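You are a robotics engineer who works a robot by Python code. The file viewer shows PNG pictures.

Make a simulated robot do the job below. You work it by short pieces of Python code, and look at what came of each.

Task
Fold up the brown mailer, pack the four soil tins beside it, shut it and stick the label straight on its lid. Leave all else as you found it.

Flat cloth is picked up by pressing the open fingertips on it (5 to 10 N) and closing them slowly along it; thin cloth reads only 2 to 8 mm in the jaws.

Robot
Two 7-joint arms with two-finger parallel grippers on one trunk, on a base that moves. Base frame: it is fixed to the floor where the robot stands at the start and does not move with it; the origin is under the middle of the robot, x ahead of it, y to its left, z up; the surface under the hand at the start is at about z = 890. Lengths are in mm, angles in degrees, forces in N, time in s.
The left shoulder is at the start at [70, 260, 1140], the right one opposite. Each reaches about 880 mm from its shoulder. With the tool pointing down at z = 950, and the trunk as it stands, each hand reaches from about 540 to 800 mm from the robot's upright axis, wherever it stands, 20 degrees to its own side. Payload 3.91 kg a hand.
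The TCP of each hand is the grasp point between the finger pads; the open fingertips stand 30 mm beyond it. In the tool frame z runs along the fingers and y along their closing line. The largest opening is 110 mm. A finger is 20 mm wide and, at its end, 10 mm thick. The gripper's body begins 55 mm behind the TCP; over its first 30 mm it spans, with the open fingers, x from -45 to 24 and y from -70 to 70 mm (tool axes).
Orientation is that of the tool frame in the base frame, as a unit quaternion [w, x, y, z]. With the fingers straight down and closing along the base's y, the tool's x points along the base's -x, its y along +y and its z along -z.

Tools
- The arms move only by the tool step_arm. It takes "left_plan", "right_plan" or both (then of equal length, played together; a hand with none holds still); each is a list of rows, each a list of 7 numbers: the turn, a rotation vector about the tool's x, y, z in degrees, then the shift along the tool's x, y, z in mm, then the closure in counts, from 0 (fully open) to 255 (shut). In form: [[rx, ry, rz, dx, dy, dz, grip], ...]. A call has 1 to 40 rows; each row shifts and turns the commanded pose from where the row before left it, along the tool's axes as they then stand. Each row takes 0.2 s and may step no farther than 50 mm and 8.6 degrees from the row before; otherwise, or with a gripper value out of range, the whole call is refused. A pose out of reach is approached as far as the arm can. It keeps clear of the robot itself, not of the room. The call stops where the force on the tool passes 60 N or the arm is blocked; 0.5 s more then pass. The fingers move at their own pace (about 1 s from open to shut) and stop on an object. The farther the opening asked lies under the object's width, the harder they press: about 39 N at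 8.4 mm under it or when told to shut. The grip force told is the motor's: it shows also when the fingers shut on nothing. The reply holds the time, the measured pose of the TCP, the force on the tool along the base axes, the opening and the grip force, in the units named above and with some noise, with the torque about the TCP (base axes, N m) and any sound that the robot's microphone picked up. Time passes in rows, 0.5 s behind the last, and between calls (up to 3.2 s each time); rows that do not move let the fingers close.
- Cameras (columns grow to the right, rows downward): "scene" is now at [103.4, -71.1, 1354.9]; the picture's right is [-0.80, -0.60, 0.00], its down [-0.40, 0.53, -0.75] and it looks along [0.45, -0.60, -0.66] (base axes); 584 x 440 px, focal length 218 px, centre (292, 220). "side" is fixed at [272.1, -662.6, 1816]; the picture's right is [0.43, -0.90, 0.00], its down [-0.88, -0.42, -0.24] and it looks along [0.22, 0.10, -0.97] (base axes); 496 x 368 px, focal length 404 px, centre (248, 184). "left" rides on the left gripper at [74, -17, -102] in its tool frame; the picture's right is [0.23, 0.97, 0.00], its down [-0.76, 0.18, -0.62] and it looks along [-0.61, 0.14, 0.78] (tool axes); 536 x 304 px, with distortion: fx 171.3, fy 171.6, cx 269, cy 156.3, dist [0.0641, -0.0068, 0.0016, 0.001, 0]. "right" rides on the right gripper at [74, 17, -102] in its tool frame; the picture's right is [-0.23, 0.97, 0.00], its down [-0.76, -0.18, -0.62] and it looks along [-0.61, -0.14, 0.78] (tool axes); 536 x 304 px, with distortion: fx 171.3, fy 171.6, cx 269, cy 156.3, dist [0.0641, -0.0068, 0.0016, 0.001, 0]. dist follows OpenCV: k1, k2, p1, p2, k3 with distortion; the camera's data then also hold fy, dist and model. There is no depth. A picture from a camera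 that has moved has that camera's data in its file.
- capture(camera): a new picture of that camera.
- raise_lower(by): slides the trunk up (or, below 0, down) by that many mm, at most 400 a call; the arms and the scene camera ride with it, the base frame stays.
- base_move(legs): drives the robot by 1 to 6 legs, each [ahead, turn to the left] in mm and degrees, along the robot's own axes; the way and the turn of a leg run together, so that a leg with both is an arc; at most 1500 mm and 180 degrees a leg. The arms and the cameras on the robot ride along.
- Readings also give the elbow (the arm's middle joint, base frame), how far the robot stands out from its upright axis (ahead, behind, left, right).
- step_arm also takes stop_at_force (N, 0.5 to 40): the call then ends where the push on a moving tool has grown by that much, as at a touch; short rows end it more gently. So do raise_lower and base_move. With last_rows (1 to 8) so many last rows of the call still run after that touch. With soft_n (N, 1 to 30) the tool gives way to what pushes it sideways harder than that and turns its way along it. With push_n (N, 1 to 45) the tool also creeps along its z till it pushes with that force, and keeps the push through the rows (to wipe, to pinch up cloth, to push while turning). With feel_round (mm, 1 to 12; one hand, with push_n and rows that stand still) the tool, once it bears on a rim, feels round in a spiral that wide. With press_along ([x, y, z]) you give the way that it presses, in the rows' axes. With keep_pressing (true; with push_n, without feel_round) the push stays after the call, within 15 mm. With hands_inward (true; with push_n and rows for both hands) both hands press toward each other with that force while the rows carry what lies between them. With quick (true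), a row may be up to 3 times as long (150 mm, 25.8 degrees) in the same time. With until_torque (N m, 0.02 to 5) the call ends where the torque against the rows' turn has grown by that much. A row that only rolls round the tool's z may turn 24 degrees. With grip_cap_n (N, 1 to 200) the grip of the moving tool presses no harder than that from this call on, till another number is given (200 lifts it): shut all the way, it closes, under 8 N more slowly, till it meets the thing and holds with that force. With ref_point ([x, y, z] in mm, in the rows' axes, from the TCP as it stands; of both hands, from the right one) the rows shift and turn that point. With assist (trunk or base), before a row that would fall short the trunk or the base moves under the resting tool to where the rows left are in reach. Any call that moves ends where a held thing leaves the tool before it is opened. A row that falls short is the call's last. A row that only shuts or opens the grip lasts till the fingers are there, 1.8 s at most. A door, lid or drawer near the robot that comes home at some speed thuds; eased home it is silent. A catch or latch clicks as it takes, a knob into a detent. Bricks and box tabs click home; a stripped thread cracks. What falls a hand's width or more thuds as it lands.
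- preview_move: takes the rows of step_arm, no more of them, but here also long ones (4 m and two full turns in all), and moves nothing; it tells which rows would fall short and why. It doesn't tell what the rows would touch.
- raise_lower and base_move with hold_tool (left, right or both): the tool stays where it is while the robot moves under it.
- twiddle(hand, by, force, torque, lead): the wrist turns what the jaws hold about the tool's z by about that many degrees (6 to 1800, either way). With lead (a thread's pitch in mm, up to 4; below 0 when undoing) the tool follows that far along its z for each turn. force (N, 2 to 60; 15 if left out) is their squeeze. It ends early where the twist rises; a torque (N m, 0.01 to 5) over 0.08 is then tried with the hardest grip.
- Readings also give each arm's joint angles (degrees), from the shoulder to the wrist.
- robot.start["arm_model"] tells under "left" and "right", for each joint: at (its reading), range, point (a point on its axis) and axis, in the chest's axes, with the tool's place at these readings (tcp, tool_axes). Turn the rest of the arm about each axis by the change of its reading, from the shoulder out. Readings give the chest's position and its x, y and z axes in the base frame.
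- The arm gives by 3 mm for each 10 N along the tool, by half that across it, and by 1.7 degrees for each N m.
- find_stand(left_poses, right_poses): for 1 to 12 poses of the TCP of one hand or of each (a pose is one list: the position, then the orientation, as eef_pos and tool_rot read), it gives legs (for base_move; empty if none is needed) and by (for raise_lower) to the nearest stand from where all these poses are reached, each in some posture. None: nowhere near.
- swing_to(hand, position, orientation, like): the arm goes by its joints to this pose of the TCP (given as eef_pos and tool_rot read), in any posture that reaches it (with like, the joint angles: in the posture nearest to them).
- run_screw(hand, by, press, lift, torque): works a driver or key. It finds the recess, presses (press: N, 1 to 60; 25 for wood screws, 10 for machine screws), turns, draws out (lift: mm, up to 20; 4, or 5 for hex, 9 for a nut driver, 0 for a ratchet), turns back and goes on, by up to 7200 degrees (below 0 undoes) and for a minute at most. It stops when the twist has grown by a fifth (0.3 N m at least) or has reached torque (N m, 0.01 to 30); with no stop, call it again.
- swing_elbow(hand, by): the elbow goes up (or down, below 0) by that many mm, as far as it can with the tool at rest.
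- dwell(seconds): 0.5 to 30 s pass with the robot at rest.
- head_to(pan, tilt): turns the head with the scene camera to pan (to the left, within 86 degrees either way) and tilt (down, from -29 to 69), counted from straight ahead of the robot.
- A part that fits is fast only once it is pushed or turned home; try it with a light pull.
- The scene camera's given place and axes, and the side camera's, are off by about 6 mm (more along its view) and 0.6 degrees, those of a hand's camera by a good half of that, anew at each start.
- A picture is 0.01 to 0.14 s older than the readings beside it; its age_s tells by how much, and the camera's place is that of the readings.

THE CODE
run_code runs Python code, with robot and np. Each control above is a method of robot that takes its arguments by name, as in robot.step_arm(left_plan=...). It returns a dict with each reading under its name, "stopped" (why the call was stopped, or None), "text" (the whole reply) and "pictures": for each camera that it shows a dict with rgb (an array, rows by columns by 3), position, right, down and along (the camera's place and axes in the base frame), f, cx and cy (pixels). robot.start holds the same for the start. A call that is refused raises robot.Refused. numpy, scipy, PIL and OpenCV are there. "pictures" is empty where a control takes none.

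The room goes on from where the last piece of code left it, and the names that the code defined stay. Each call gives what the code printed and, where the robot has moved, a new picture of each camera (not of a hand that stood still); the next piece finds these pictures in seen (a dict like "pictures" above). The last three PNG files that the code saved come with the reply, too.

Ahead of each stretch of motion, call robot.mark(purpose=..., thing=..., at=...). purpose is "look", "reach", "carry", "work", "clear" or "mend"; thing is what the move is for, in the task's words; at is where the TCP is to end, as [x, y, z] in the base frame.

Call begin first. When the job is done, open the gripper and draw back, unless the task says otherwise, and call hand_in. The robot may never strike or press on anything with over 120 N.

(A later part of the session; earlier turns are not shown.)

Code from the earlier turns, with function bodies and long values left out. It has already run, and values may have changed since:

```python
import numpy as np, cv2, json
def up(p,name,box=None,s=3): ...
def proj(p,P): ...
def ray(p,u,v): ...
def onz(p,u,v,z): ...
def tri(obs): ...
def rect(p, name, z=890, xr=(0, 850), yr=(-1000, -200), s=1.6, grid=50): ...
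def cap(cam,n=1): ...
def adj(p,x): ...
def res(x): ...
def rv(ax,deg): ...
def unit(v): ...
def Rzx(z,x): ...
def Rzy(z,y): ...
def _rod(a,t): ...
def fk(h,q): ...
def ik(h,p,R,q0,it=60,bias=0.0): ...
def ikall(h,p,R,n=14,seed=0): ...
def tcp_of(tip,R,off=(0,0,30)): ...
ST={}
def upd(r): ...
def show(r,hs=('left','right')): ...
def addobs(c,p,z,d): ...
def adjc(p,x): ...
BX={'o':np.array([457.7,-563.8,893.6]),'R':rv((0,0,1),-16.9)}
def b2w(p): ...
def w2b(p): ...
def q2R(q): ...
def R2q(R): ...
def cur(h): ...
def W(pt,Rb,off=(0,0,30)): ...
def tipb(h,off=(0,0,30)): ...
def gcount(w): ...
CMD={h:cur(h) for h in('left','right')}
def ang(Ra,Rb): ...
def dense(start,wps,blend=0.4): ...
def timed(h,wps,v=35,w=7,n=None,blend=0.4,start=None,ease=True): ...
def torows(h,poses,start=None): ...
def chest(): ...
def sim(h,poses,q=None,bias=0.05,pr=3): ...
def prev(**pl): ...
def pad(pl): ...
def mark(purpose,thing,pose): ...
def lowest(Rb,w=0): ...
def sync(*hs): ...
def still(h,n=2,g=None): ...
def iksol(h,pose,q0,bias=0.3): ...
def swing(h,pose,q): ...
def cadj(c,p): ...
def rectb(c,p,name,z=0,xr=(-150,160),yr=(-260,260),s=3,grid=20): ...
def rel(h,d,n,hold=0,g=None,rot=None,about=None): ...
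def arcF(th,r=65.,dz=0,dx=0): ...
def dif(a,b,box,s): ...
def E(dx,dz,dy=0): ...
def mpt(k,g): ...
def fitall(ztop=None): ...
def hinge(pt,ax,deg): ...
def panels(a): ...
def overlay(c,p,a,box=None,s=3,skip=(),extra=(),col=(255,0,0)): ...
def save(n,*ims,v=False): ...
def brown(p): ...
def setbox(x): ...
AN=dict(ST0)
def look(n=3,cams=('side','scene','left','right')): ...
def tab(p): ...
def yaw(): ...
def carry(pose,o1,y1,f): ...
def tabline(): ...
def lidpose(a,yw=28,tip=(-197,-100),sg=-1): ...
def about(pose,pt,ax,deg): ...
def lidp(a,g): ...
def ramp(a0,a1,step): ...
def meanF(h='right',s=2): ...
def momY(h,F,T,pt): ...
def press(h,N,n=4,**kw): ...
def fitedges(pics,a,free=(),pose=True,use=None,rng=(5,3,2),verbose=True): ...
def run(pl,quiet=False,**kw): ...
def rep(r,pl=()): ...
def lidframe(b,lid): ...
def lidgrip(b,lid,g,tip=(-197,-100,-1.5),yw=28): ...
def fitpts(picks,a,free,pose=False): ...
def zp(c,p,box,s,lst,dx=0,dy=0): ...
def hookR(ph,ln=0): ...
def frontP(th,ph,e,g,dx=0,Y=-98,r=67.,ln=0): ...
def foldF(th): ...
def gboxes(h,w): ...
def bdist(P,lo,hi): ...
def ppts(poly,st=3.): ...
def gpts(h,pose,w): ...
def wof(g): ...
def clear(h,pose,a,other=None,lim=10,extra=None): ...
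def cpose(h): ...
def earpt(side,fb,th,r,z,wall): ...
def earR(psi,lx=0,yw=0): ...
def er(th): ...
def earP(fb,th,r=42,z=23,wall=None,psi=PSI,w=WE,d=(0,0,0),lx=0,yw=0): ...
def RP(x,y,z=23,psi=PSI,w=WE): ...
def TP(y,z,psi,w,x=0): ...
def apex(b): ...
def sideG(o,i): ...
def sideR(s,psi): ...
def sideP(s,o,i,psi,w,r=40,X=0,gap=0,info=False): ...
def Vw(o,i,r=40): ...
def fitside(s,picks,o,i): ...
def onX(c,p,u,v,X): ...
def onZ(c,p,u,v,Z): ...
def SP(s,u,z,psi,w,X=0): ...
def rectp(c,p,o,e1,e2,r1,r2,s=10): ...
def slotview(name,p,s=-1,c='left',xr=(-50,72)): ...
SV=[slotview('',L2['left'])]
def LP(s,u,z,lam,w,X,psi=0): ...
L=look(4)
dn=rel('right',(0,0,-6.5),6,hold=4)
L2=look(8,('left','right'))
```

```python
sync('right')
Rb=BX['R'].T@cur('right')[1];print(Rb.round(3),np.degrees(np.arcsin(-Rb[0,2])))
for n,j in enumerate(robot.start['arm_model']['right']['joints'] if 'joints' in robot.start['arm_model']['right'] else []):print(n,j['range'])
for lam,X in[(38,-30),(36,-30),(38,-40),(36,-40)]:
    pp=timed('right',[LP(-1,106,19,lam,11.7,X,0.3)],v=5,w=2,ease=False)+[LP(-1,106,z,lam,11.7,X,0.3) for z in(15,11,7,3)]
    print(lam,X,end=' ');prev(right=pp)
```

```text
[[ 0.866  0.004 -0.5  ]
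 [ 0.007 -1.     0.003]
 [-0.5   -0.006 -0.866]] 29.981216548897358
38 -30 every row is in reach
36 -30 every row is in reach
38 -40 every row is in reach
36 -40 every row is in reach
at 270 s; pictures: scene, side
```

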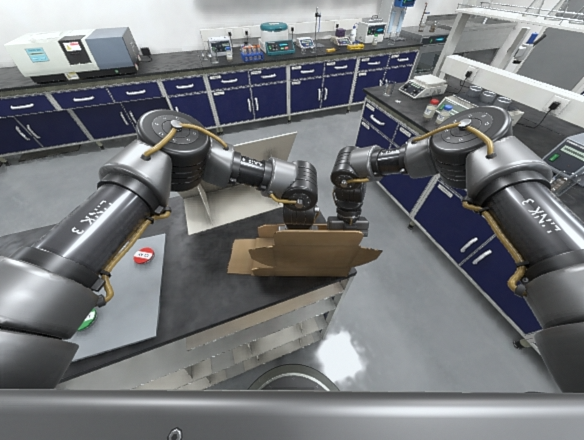

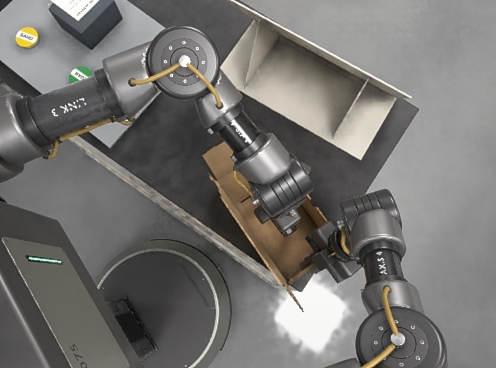

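```python
pp=timed('right',[LP(-1,106,20,38,11.7,-30,0.3)],v=5,w=2,ease=False)
mark('work','right side wall of the brown mailer',LP(-1,106,12,38,11.7,-30,0.3))
r=run({'right':pp+[pp[-1]]},stop_at_force=12)
if not r['stopped'] and ang(cur('right')[1],pp[-1][1])<2:
    r=run({'right':[LP(-1,106,z,38,11.7,-30,0.3) for z in(18,16,14,12.5,11,9.5,8,6.5,5,5,5)]},stop_at_force=26)
L2=look(8,('left','right'));SV.append(slotview('',L2['left']));save('a.png',*SV[-2:],v=True)
up(L2['right'],'b.png',(170,20,400,230),4)
```

```text
t=270.5 stop=stopped in row 2 (right hand): the force on the tool changed by as much as was asked; the commanded pose now lies on the row's line, as far along as the tool got []
  left tip [-5.5 38.4  1.6] F [-0.1 -1.  17.9] T [ 0.04 -0.   -0.01] w 99.3 g 0.0 q [  93   -5 -116   86  -64    4    3] elb [-44. 247. 399.] 
  right tip [ -14.6 -106.2    7.7] F [1.8 0.  2.6] T [ 0.06 -0.14 -0.03] w 11.4 g 0.2 q [  94    8 -128   75  -66   41  -26] elb [ -35. -239.  399.]  err [11.8 -0.3 -9.9] 8.3deg
at 270 s; pictures: scene, side, a.png, b.png
```

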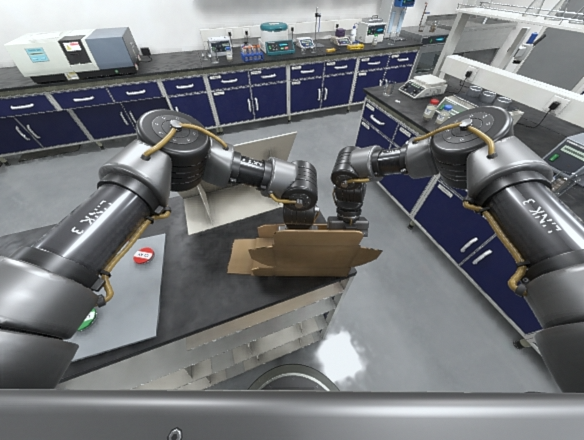

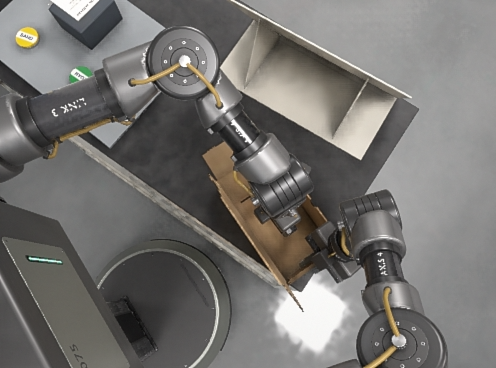

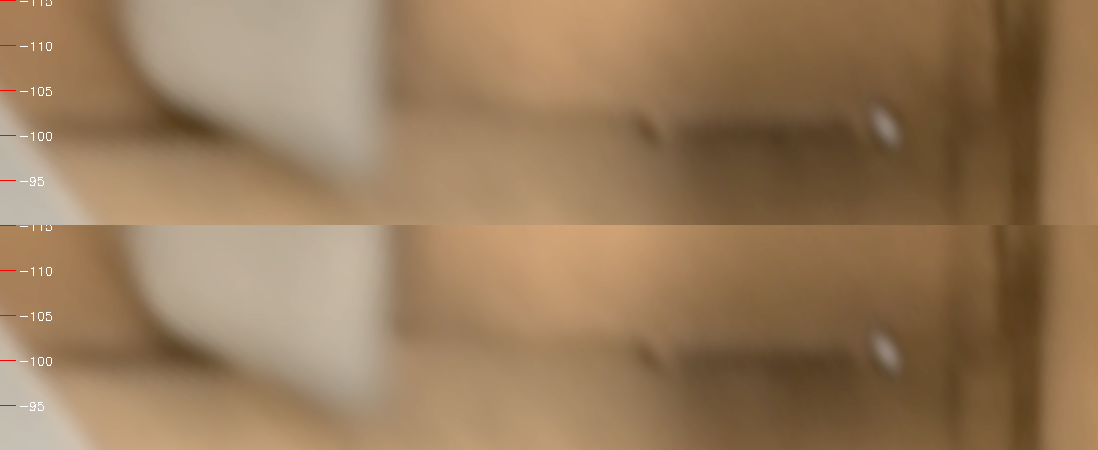

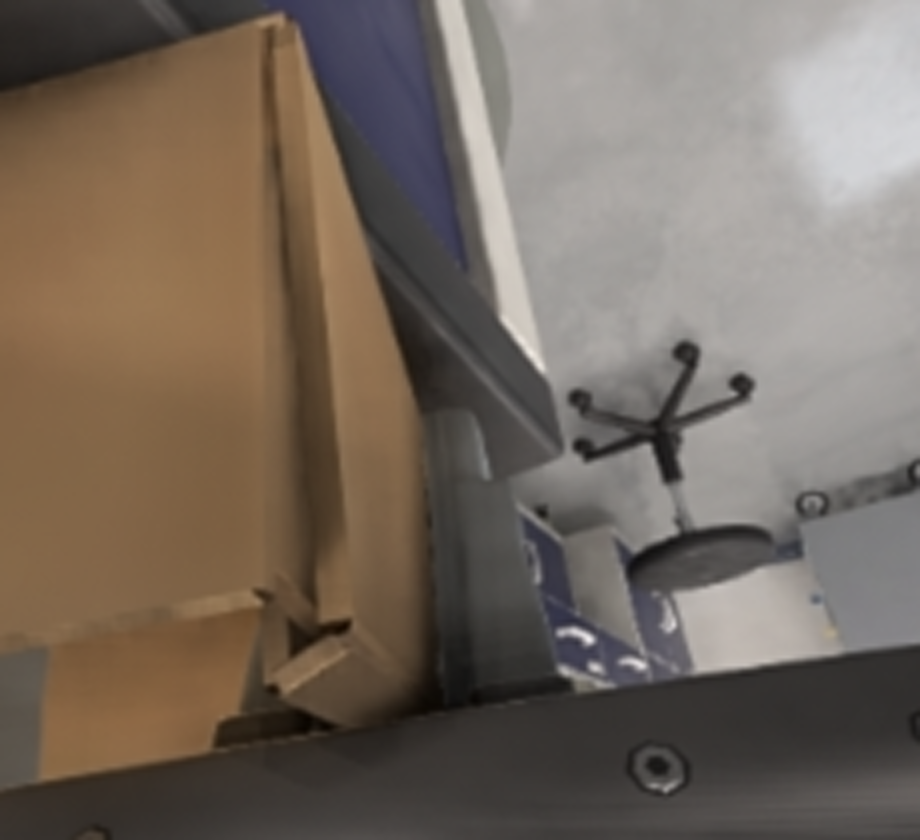

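```python
am=robot.start['arm_model']['right']
print(type(am), am.keys() if hasattr(am,'keys') else len(am))
print(str(am)[:1500])
print(r['text'])
```

```text
<class 'dict'> dict_keys(['at', 'range', 'point', 'axis', 'slides', 'tcp', 'tool_axes'])
{'at': [-16.63, 138.7, 17.17, 107.57, -66.44, 41.32, 131.57], 'range': [[-66.0, 170.0], [-23.0, 147.0], [-147.0, 147.0], [2.0, 144.0], [-84.0, 84.0], [-115.0, 115.0], [-172.0, 172.0]], 'point': [[69.8, -187.5, 0.1], [69.8, -259.9, 0.1], [94.2, -334.8, 81.9], [181.3, -502.7, 269.9], [396.5, -424.8, 220.8], [430.5, -463.1, 162.6], [430.5, -463.1, 107.6]], 'axis': [[0.0, -1.0, 0.0002], [-0.9582, 0.0001, 0.286], [0.2149, -0.6598, 0.7201], [-0.1026, 0.718, 0.6885], [0.498, -0.5621, 0.6604], [0.7483, 0.6633, 0.0003], [0.0004, 0.0, -1.0]], 'slides': [False, False, False, False, False, False, False], 'tcp': [430.6, -463.1, -27.4], 'tool_axes': [[-1.0, 0.0003, -0.0004], [0.0003, 1.0, 0.0], [0.0004, 0.0, -1.0]]}
t: 270.5
left_eef_pos: [437.8, -645.4, 923.7]
left_tool_rot: [0.001, 0.969, -0.248, 0.0]
left_ft_force: [-0.6, -0.8, 17.9]
left_still pressing with: 17
left_wrist_torque: [0.03, -0.02, -0.01]
left_gripper_width: 99.3
left_gripper_force: 0.0
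left_joint angles: [92.8, -5.2, -116.3, 86.3, -63.7, 4.5, 3.1]
left_elbow: [510.0, -446.4, 1291.2]
right_eef_pos: [369.6, -773.4, 925.8]
right_tool_rot: [-0.071, 0.933, -0.251, -0.246]
right_ft_force: [1.6, -0.9, 2.6]
right_wrist_torque: [-0.02, -0.15, -0.03]
right_gripper_width: 11.4
right_gripper_force: 0.2
right_joint angles: [93.9, 8.2, -128.5, 75.2, -66.1, 40.6, -25.7]
right_elbow: [272.0, -870.1, 1291.1]
right joints allow a turn about the tool's z of: [200.0, -160.0]
trunk travel left (down, up): [-796.0, 144.0]
robot x, y, heading: [26.7, -395.8, -30.0]
stands out: [642.0, 284.0, 323.0, 371.0]
chest position: [25.9, -396.5, 1285.0]
chest axes: [[0.8667, -0.4989, 0.0015], [0.4989, 0.8667, -0.0001], [-0.0012, 0.0008, 1.0]]
head pan, tilt: [0.0, 49.9]
stops so far: 1, the hardest at 116 N
stopped in row 2 (right hand): the force on the tool changed by as much as was asked; the commanded pose now lies on the row's line, as far along as the tool got
at 270 s; pictures: none, as the robot has not moved
```

```python
sync('right')
r=run({'right':rel('right',(-2,0,11),3,hold=1)})
print(np.degrees(np.arcsin(-(BX['R'].T@cur('right')[1])[0,2])))
if not r['stopped']:
    sync('right')
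    pp=timed('right',[LP(-1,106,22,38,11.7,-30,0.3)],v=5,w=2,ease=False)
    r=run({'right':pp+[pp[-1]]},stop_at_force=12)
    print(np.degrees(np.arcsin(-(BX['R'].T@cur('right')[1])[0,2])))
L2=look(8,('left','right'));SV.append(slotview('',L2['left']));save('a.png',*SV[-2:],v=True)
up(L2['right'],'b.png',(170,20,400,230),4)
```

```text
t=271.5 stop=None []
  left tip [-5.4 38.5  1.6] F [-1.3 -0.  17.1] T [ 0.05  0.01 -0.03] w 99.4 g 0.1 q [  93   -5 -116   86  -64    4    3] elb [-42. 246. 397.] 
  right tip [ -17.2 -103.8   18.6] F [ 0.4  1.1 -0.6] T [ 0.05 -0.02  0.04] w 11.4 g 0.4 q [  95    9 -128   77  -67   41  -25] elb [ -36. -242.  409.]  err [-0.4  2.4 -0.1] 0.4deg
30.03941362265214
t=272.6 stop=None []
  left tip [-5.4 38.5  1.6] F [-1.4 -1.8 16.6] T [0.06 0.01 0.03] w 99.4 g 0.2 q [  93   -5 -116   86  -64    4    3] elb [-42. 248. 396.] 
  right tip [ -28.  -107.4   23.6] F [ 1.9  2.9 -0.9] T [ 0.03 -0.05 -0.03] w 11.5 g 1.5 q [  94    5 -132   70  -70   52  -32] elb [ -33. -223.  397.]  err [ 1.9 -1.5  1.8] 0.5deg
37.59031527135504
at 273 s; pictures: scene, right, side, a.png, b.png
```

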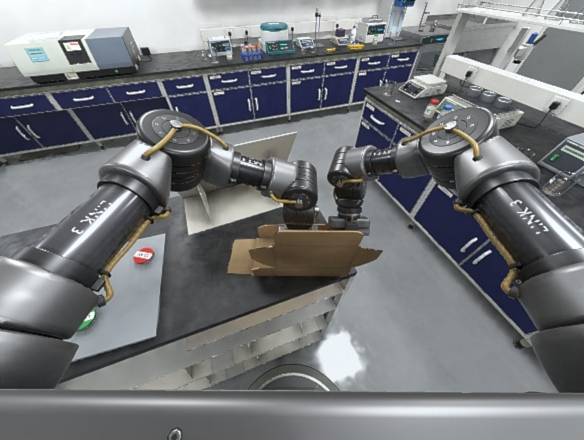

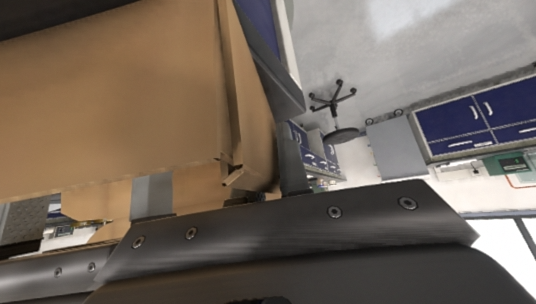

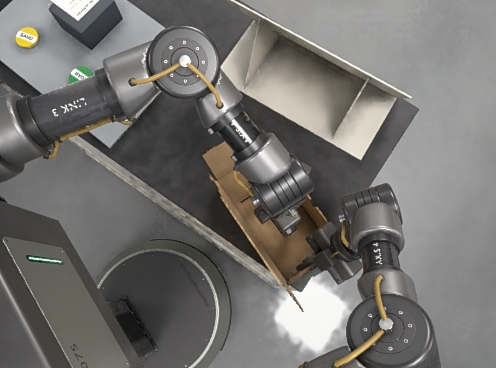

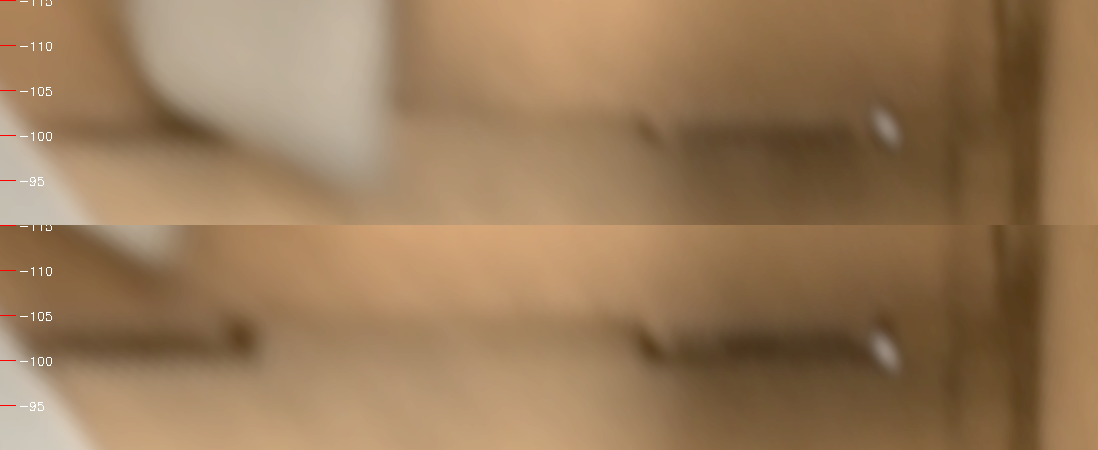

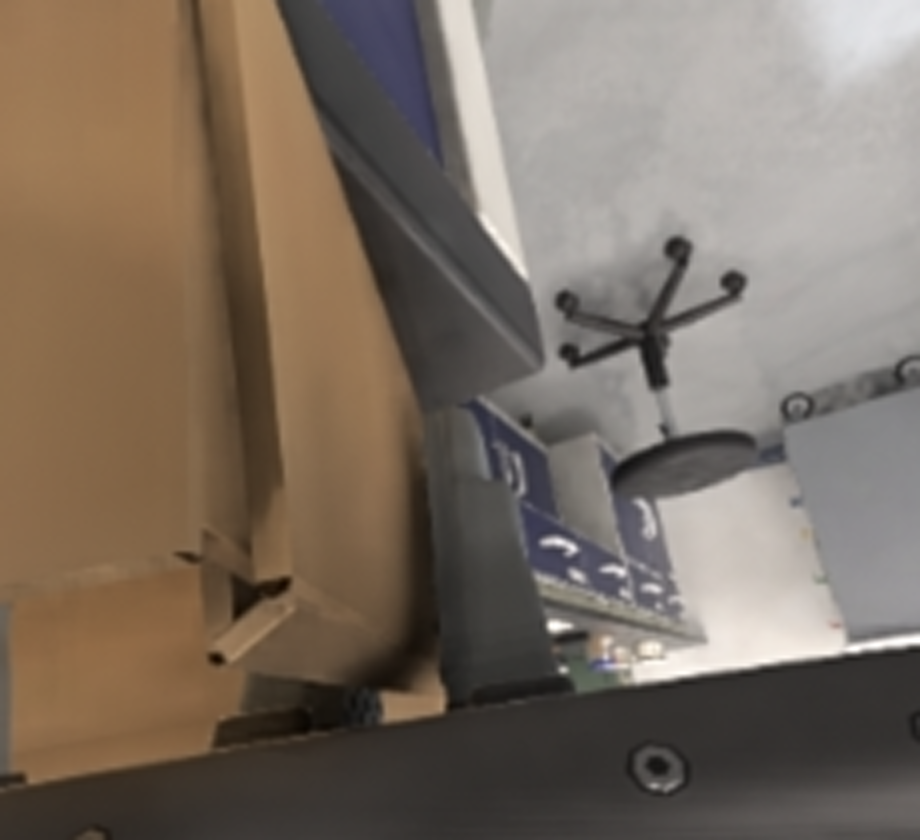

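```python
dn=rel('right',(0,0,-21),12,hold=3)
mark('work','right side wall of the brown mailer',dn[-1])
r=run({'right':dn},stop_at_force=36)
L2=look(8,('left','right'));SV.append(slotview('',L2['left']));save('a.png',*SV[-2:],v=True)
up(L2['right'],'b.png',(170,20,400,230),4)
```

```text
t=275.8 stop=None []
  left tip [-5.5 38.5  1.6] F [ 4.6 -0.9 16.4] T [ 0.08 -0.09 -0.02] w 99.4 g 0.0 q [  93   -5 -116   86  -64    4    3] elb [-41. 248. 396.] 
  right tip [ -26.8 -105.7   11.2] F [-7.5 -0.8 29.4] T [ 0.09 -1.77  0.  ] w 11.4 g 0.7 q [  93    6 -131   71  -68   47  -30] elb [ -33. -226.  392.]  err [ 1.9  0.2 11.2] 3.0deg
at 276 s; pictures: scene, right, side, a.png, b.png
```

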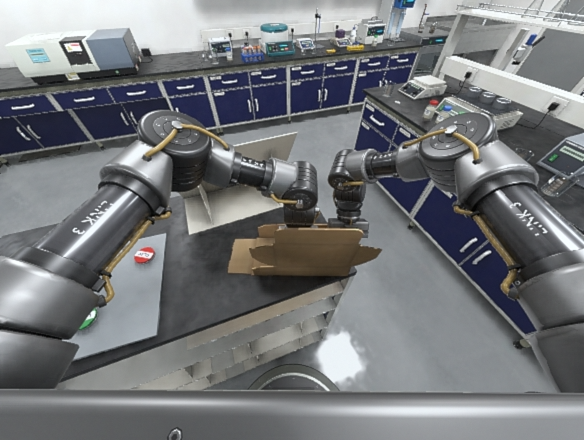

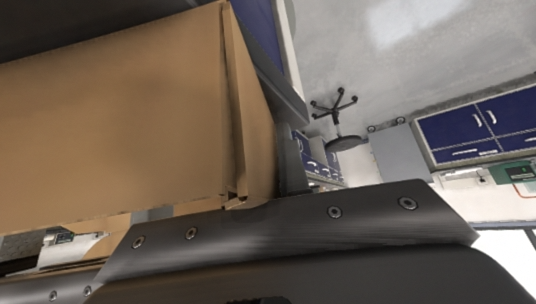

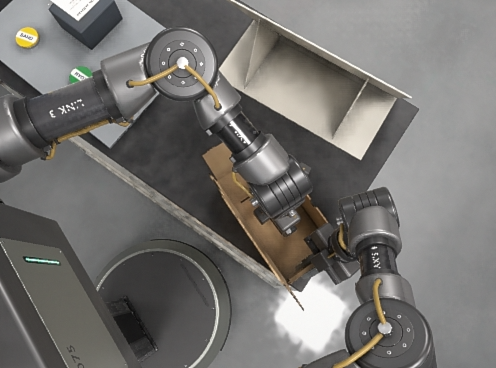

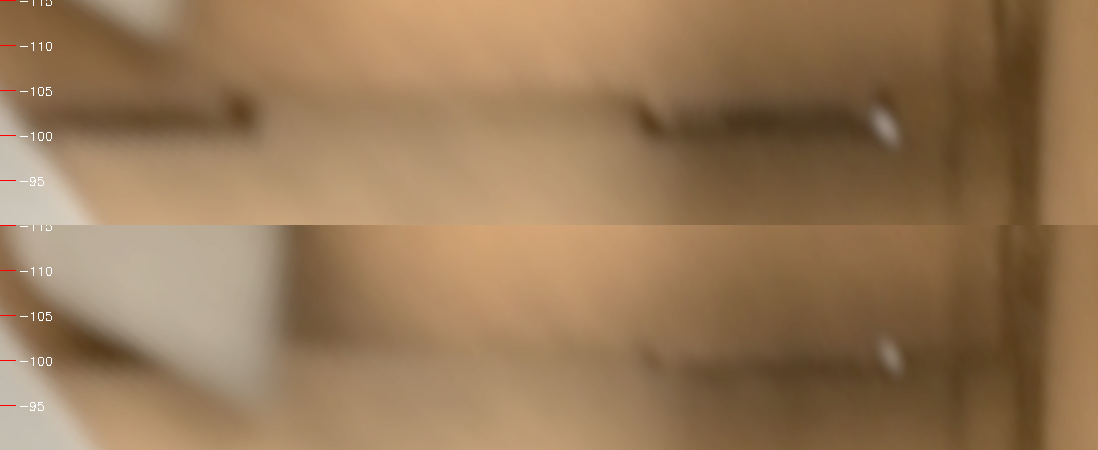

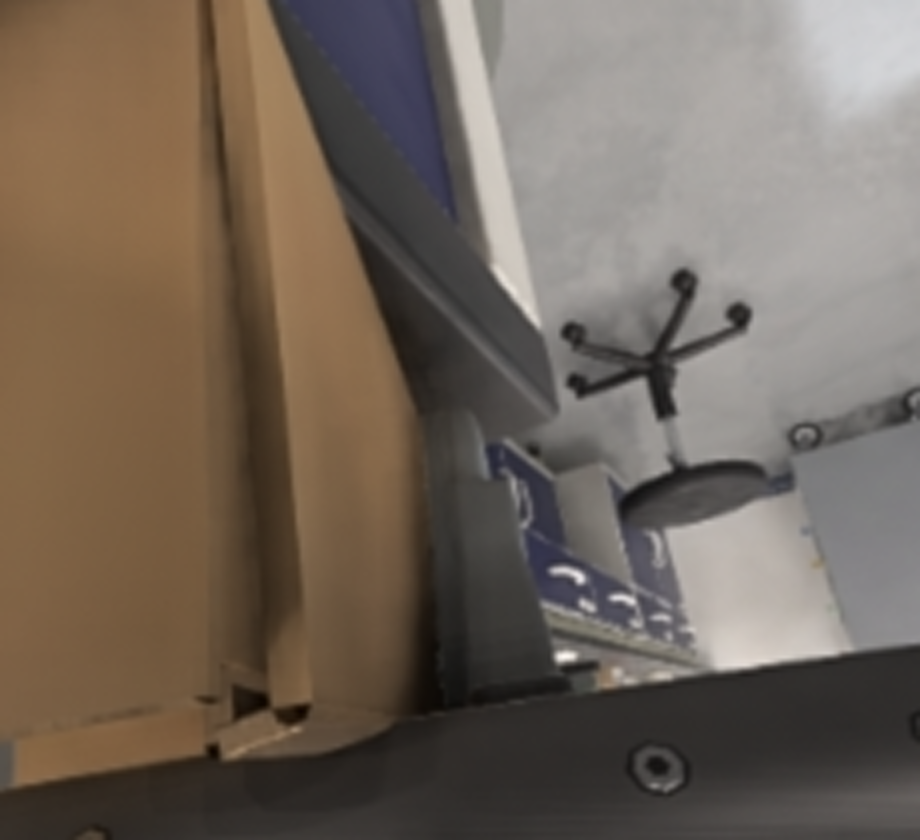

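```python
sw=rel('right',(0,-0.5,0),5,hold=4,rot=((1,0,0),-3.5),about=(13,0,-55))
print(w2b(sw[-1][0]+sw[-1][1]@[0,0,30])-w2b(CMD['right'][0]+CMD['right'][1]@[0,0,30]))
pr=prev(right=sw)
if 'every row' in pr['text']:
    r=run({'right':sw},stop_at_force=25)
    L2=look(8,('left','right'));SV.append(slotview('',L2['left']));save('a.png',*SV[-2:],v=True)
    up(L2['right'],'b.png',(170,20,400,230),4)
```

```text
[-3.55271368e-15 -4.10125301e+00  8.28327929e-02]
every row is in reach
t=278.4 stop=None []
  left tip [-5.5 38.5  1.6] F [ 3.7 -2.  16.4] T [ 0.08 -0.07  0.  ] w 99.4 g 0.2 q [  93   -5 -116   86  -64    4    3] elb [-41. 248. 396.] 
  right tip [ -25.8 -108.4    9.7] F [-4.   1.8 28.1] T [ 0.5  -1.37 -0.24] w 12.5 g 4.1 q [  93    4 -132   70  -70   48  -29] elb [ -31. -215.  392.]  err [3.  1.1 9.5] 3.2deg
at 278 s; pictures: scene, right, side, a.png, b.png
```

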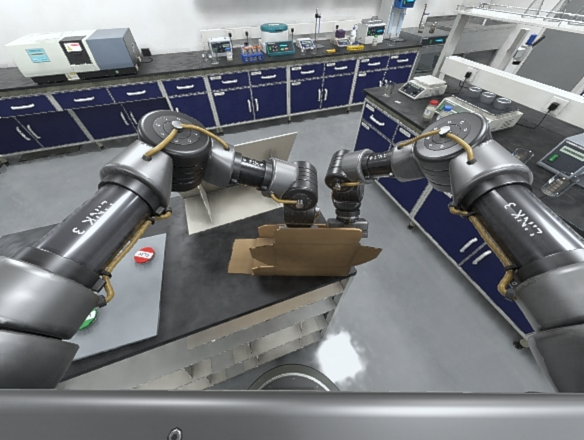

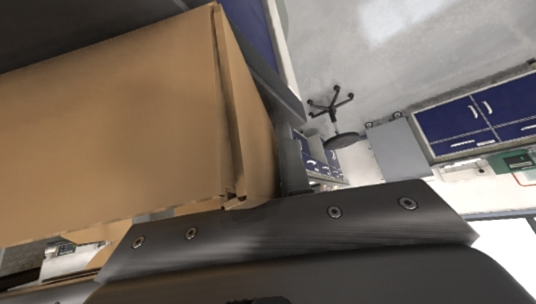

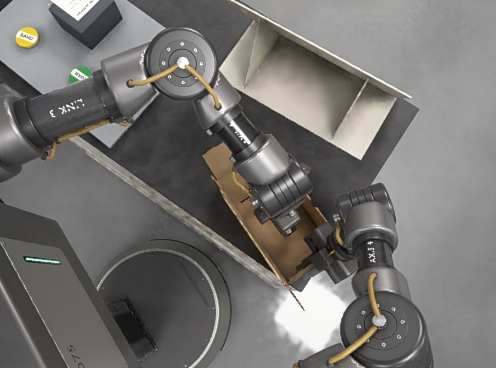

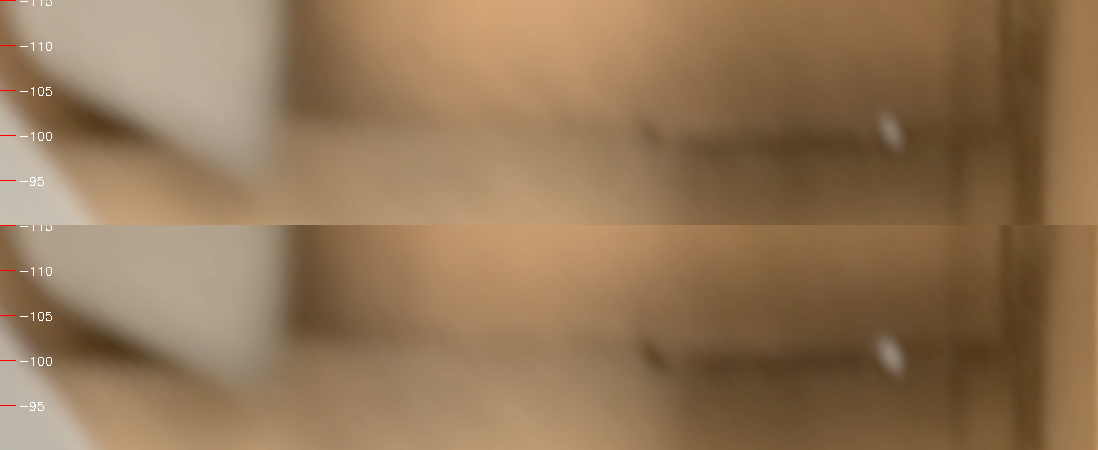

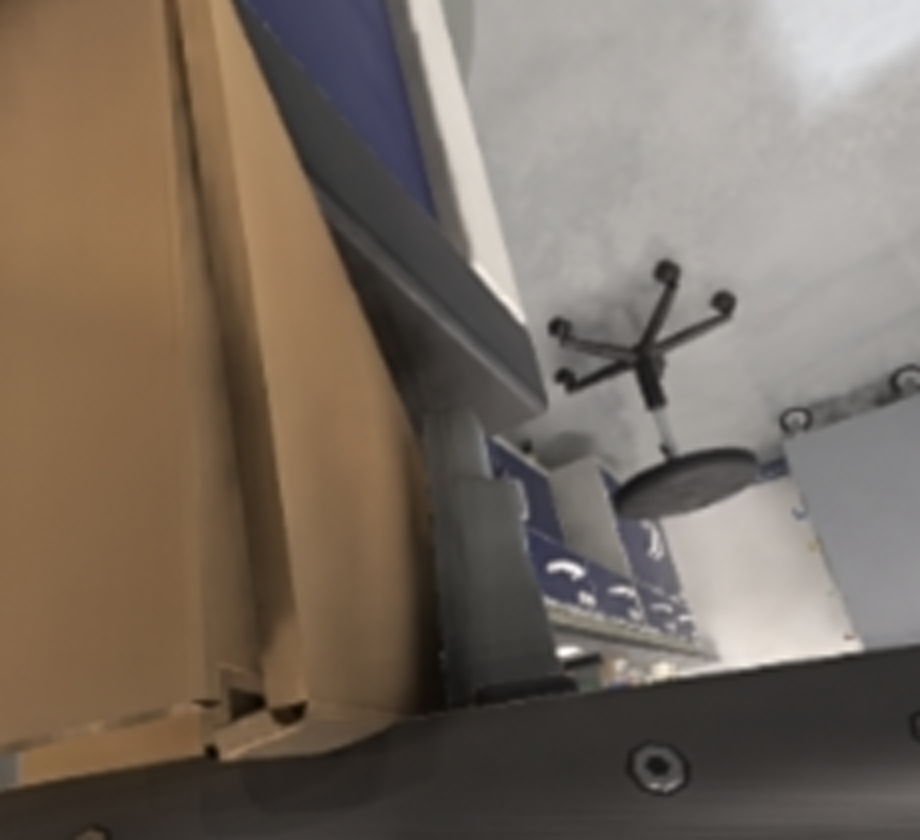

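```python
sw=rel('right',(0,0,-2.5),6,hold=5,rot=((0,1,0),2.2),about=(0,0,30))
pr=prev(right=sw)
if 'every row' in pr['text']:
    r=run({'right':sw},stop_at_force=20)
    L2=look(8,('left','right'));SV.append(slotview('',L2['left']));save('a.png',*SV[-2:],v=True)
    up(L2['right'],'b.png',(170,20,400,230),4)
```

```text
every row is in reach
t=280.8 stop=None []
  left tip [-5.6 38.4  1.7] F [ 8.1 -2.7 15.8] T [ 0.16 -0.1   0.01] w 99.4 g 0.1 q [  92   -5 -116   86  -64    4    3] elb [-43. 244. 396.] 
  right tip [ -25.9 -108.4    9.8] F [-17.8   1.4  34.6] T [ 0.33 -2.52 -0.2 ] w 12.1 g 2.6 q [  92    4 -133   68  -71   49  -30] elb [ -34. -212.  388.]  err [ 2.3  1.3 12.7] 4.4deg
at 281 s; pictures: scene, side, a.png, b.png
```

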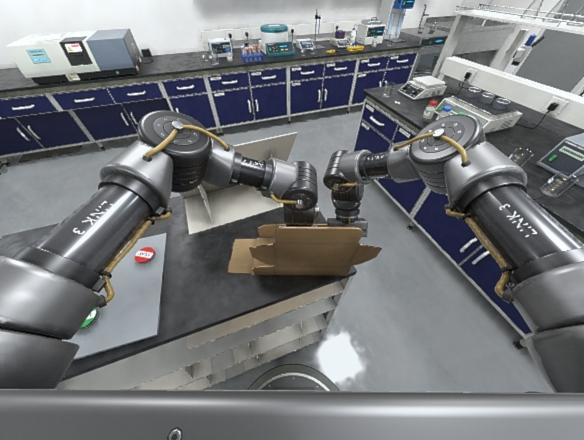

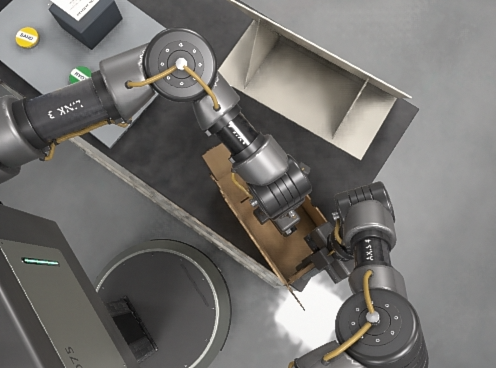

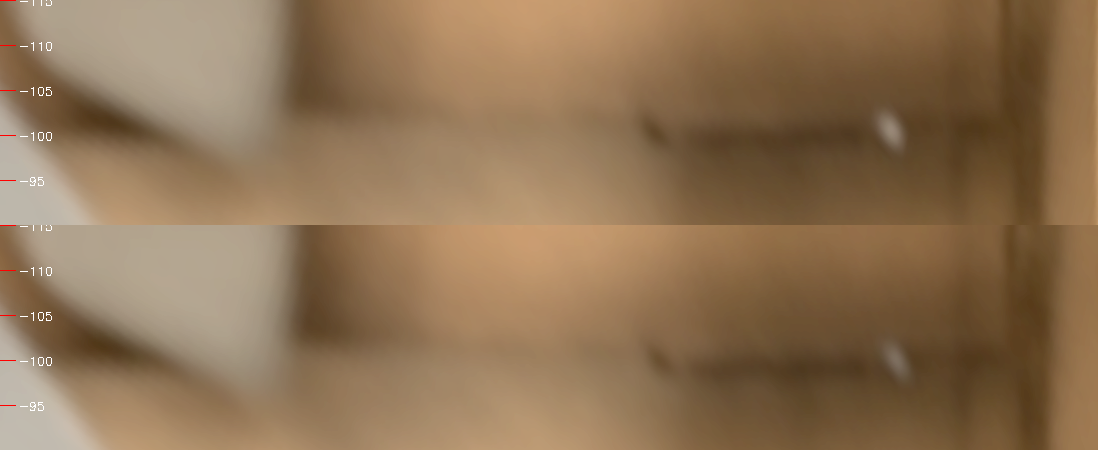

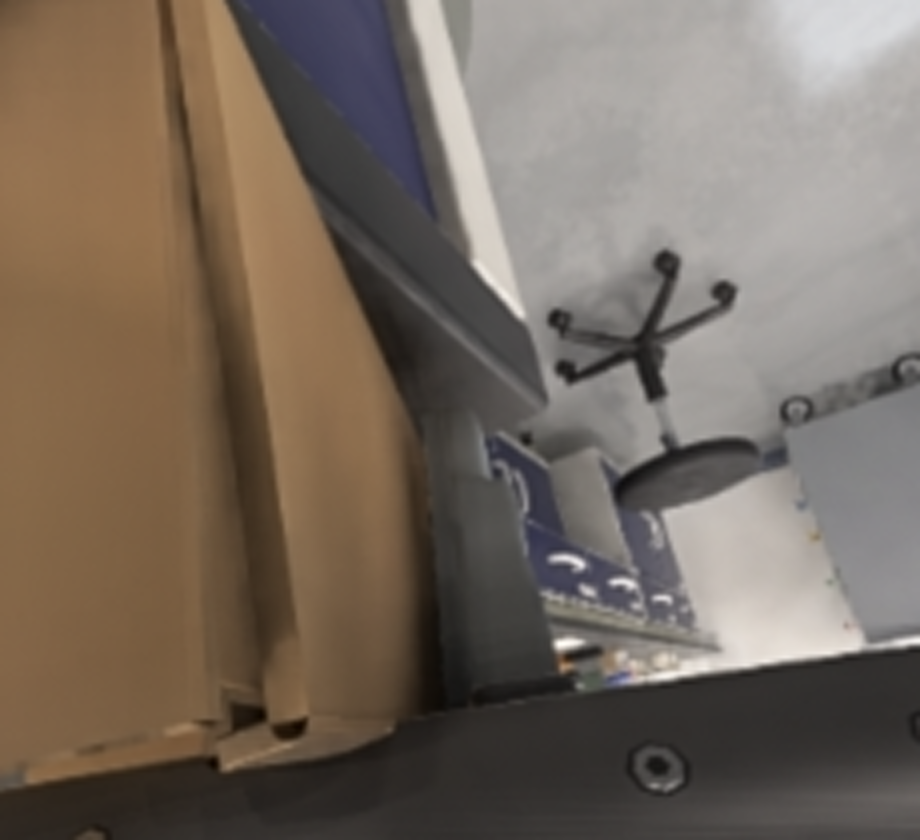

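```python
sw=rel('right',(-2.5,0,1.5),3)
sw=[(p,R,gcount(w)) for (p,R,g),w in zip(sw,(11.7,8.4,8.4))]+[(sw[-1][0],sw[-1][1],gcount(5))]*6
r=run({'right':sw},stop_at_force=25)
L2=look(8,('left','right'));SV.append(slotview('',L2['left']));save('a.png',*SV[-2:],v=True)
up(L2['right'],'b.png',(170,20,400,230),4)
```

```text
t=282.8 stop=None []
  left tip [-5.6 38.4  1.7] F [ 7.3 -2.6 16.9] T [ 0.13 -0.09  0.12] w 99.4 g 0.0 q [  92   -5 -116   86  -64    4    3] elb [-43. 244. 396.] 
  right tip [ -26.5 -106.3   11.1] F [-12.7   1.   31. ] T [ 0.67 -2.67 -0.14] w 9.6 g 20.8 q [  92    4 -132   68  -70   49  -30] elb [ -34. -212.  389.]  err [ 4.2  3.  12.5] 4.7deg
at 283 s; pictures: scene, side, a.png, b.png
```

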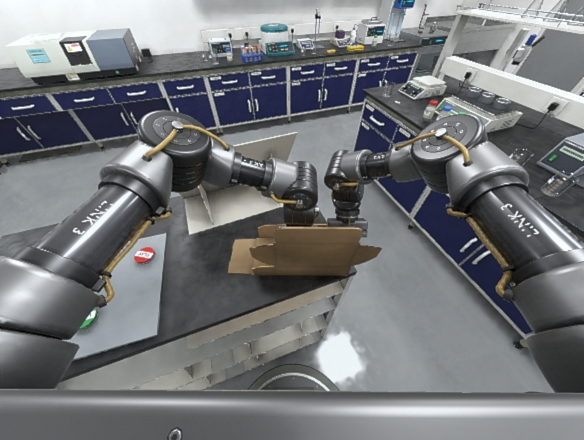

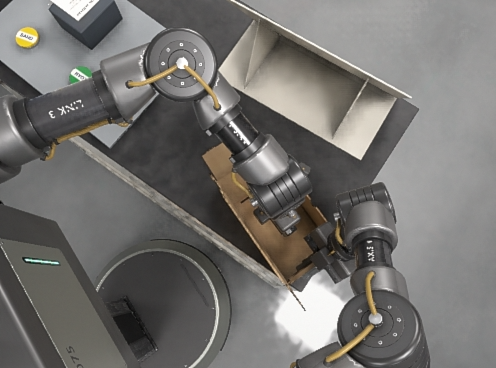

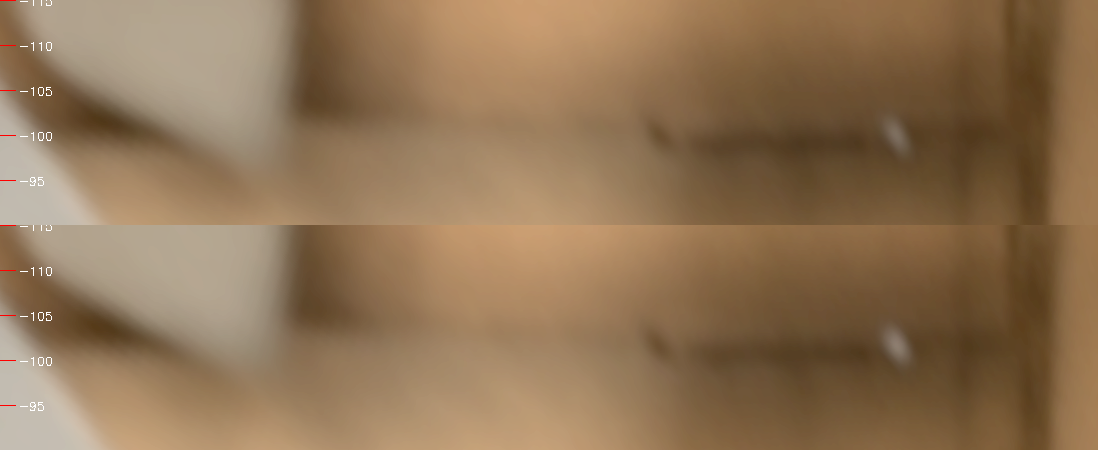

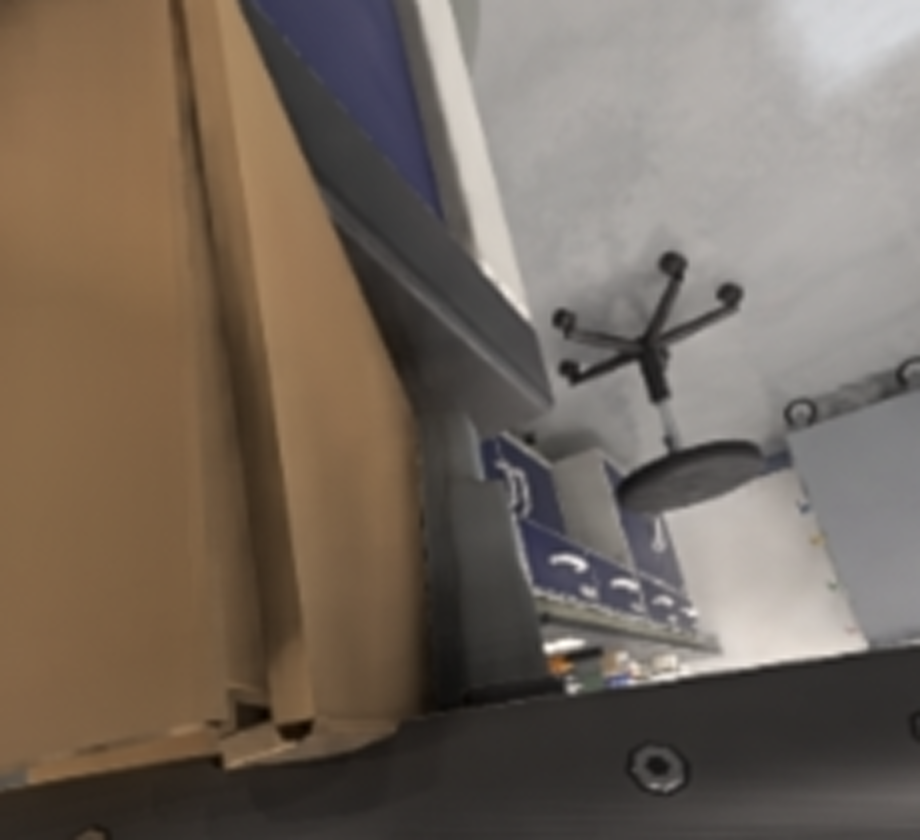

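```python
print([k for k in ST.keys()]); print([k for k in r.keys() if k not in ST])
rr=robot.capture(camera='left');print({k:(v if k!='pictures' else 0) for k,v in rr.items() if k not in('rgb',)})
L2=look(16,('left','right'))
def enh(im,g=0.7,m=160.): return np.clip((im/m)**g*255,0,255).astype(np.uint8)
up(enh(L2['right']['rgb'][165:220,205:280]),'a.png',None,14)
up(enh(L2['left']['rgb'][85:195,366:476]),'b.png',None,9)
```

```text
['stopped', 't', 'left_eef_pos', 'left_tool_rot', 'left_ft_force', 'left_wrist_torque', 'left_gripper_width', 'left_gripper_force', 'left_joint angles', 'left_elbow', 'right_eef_pos', 'right_tool_rot', 'right_ft_force', 'right_wrist_torque', 'right_gripper_width', 'right_gripper_force', 'right_joint angles', 'right_elbow', 'trunk travel left (down, up)', 'robot x, y, heading', 'stands out', 'chest position', 'chest axes', 'head pan, tilt', 'arm_model', "left joints allow a turn about the tool's z of", 'stopped in row 8 (left hand)', 'left_mean force', 'left_still pressing with', 'right_mean force', "right joints allow a turn about the tool's z of", 'stopped in row 11 (right hand)', 'stopped in row 7 (right hand)', 'stops so far', 'stopped in row 5 (left hand)', 'stopped in row 6 (right hand)', 'stopped in row 3 (right hand)', 'right hand out of reach, approached as far as the arm can', 'stopped in row 2 (right hand)']
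['text', 'pictures']
{'stopped': None, 'text': 'taken', 'taken': '', 'pictures': 0}
at 283 s; pictures: a.png, b.png
```

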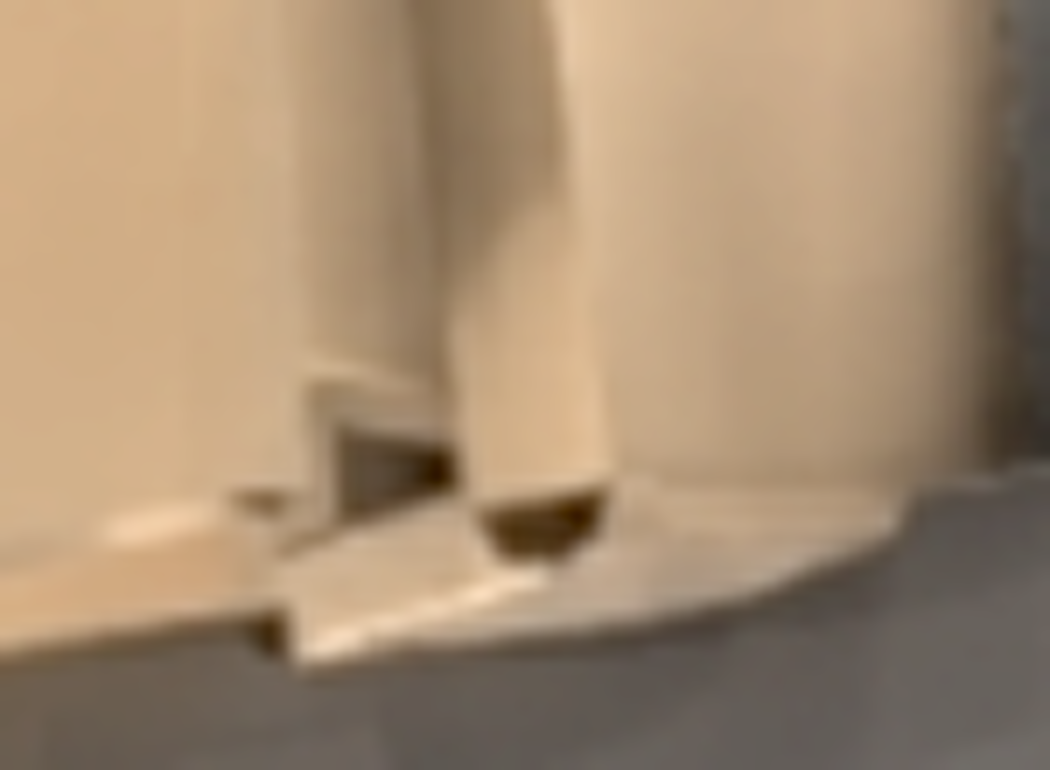

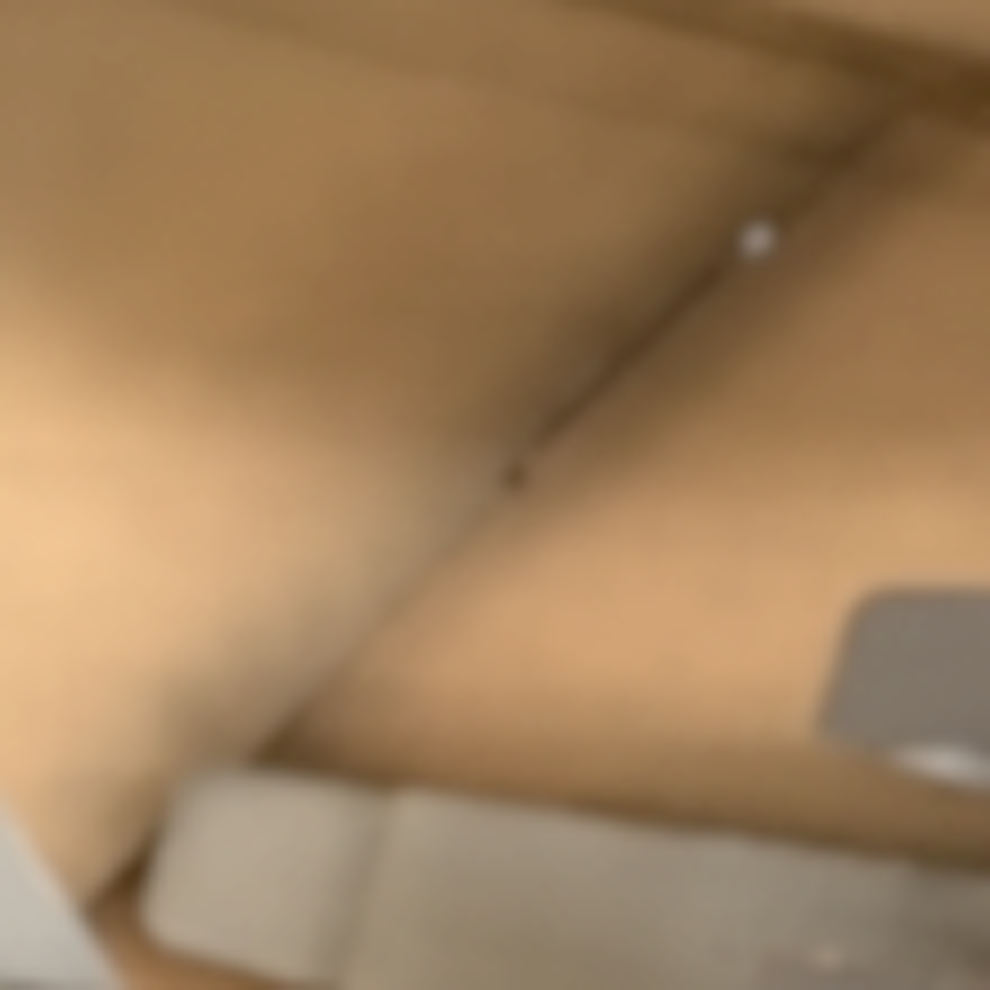

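```python
Ln=look(4)
x,a=fitedges({'side':Ln['side'],'scene':Ln['scene'],'left':Ln['left'],'right':Ln['right']},AN,free=('f','b','lid'),use=('iL','oL','f','eFL','tuck','dL','dR','eBL'),rng=(3,2,1.5))
save('a.png',overlay('left',L['left'],None,s=2),overlay('left',Ln['left'],a,s=2),v=True)
save('b.png',overlay('right',Ln['right'],a,s=2))
```

```text
pose [ 423.49 -681.61  -29.61] {'f': 83.6, 'b': 80.0, 'lid': 5.6} n [('side', 204), ('scene', 138), ('left', 13), ('right', 17)] med 0.76
at 283 s; pictures: a.png, b.png
```

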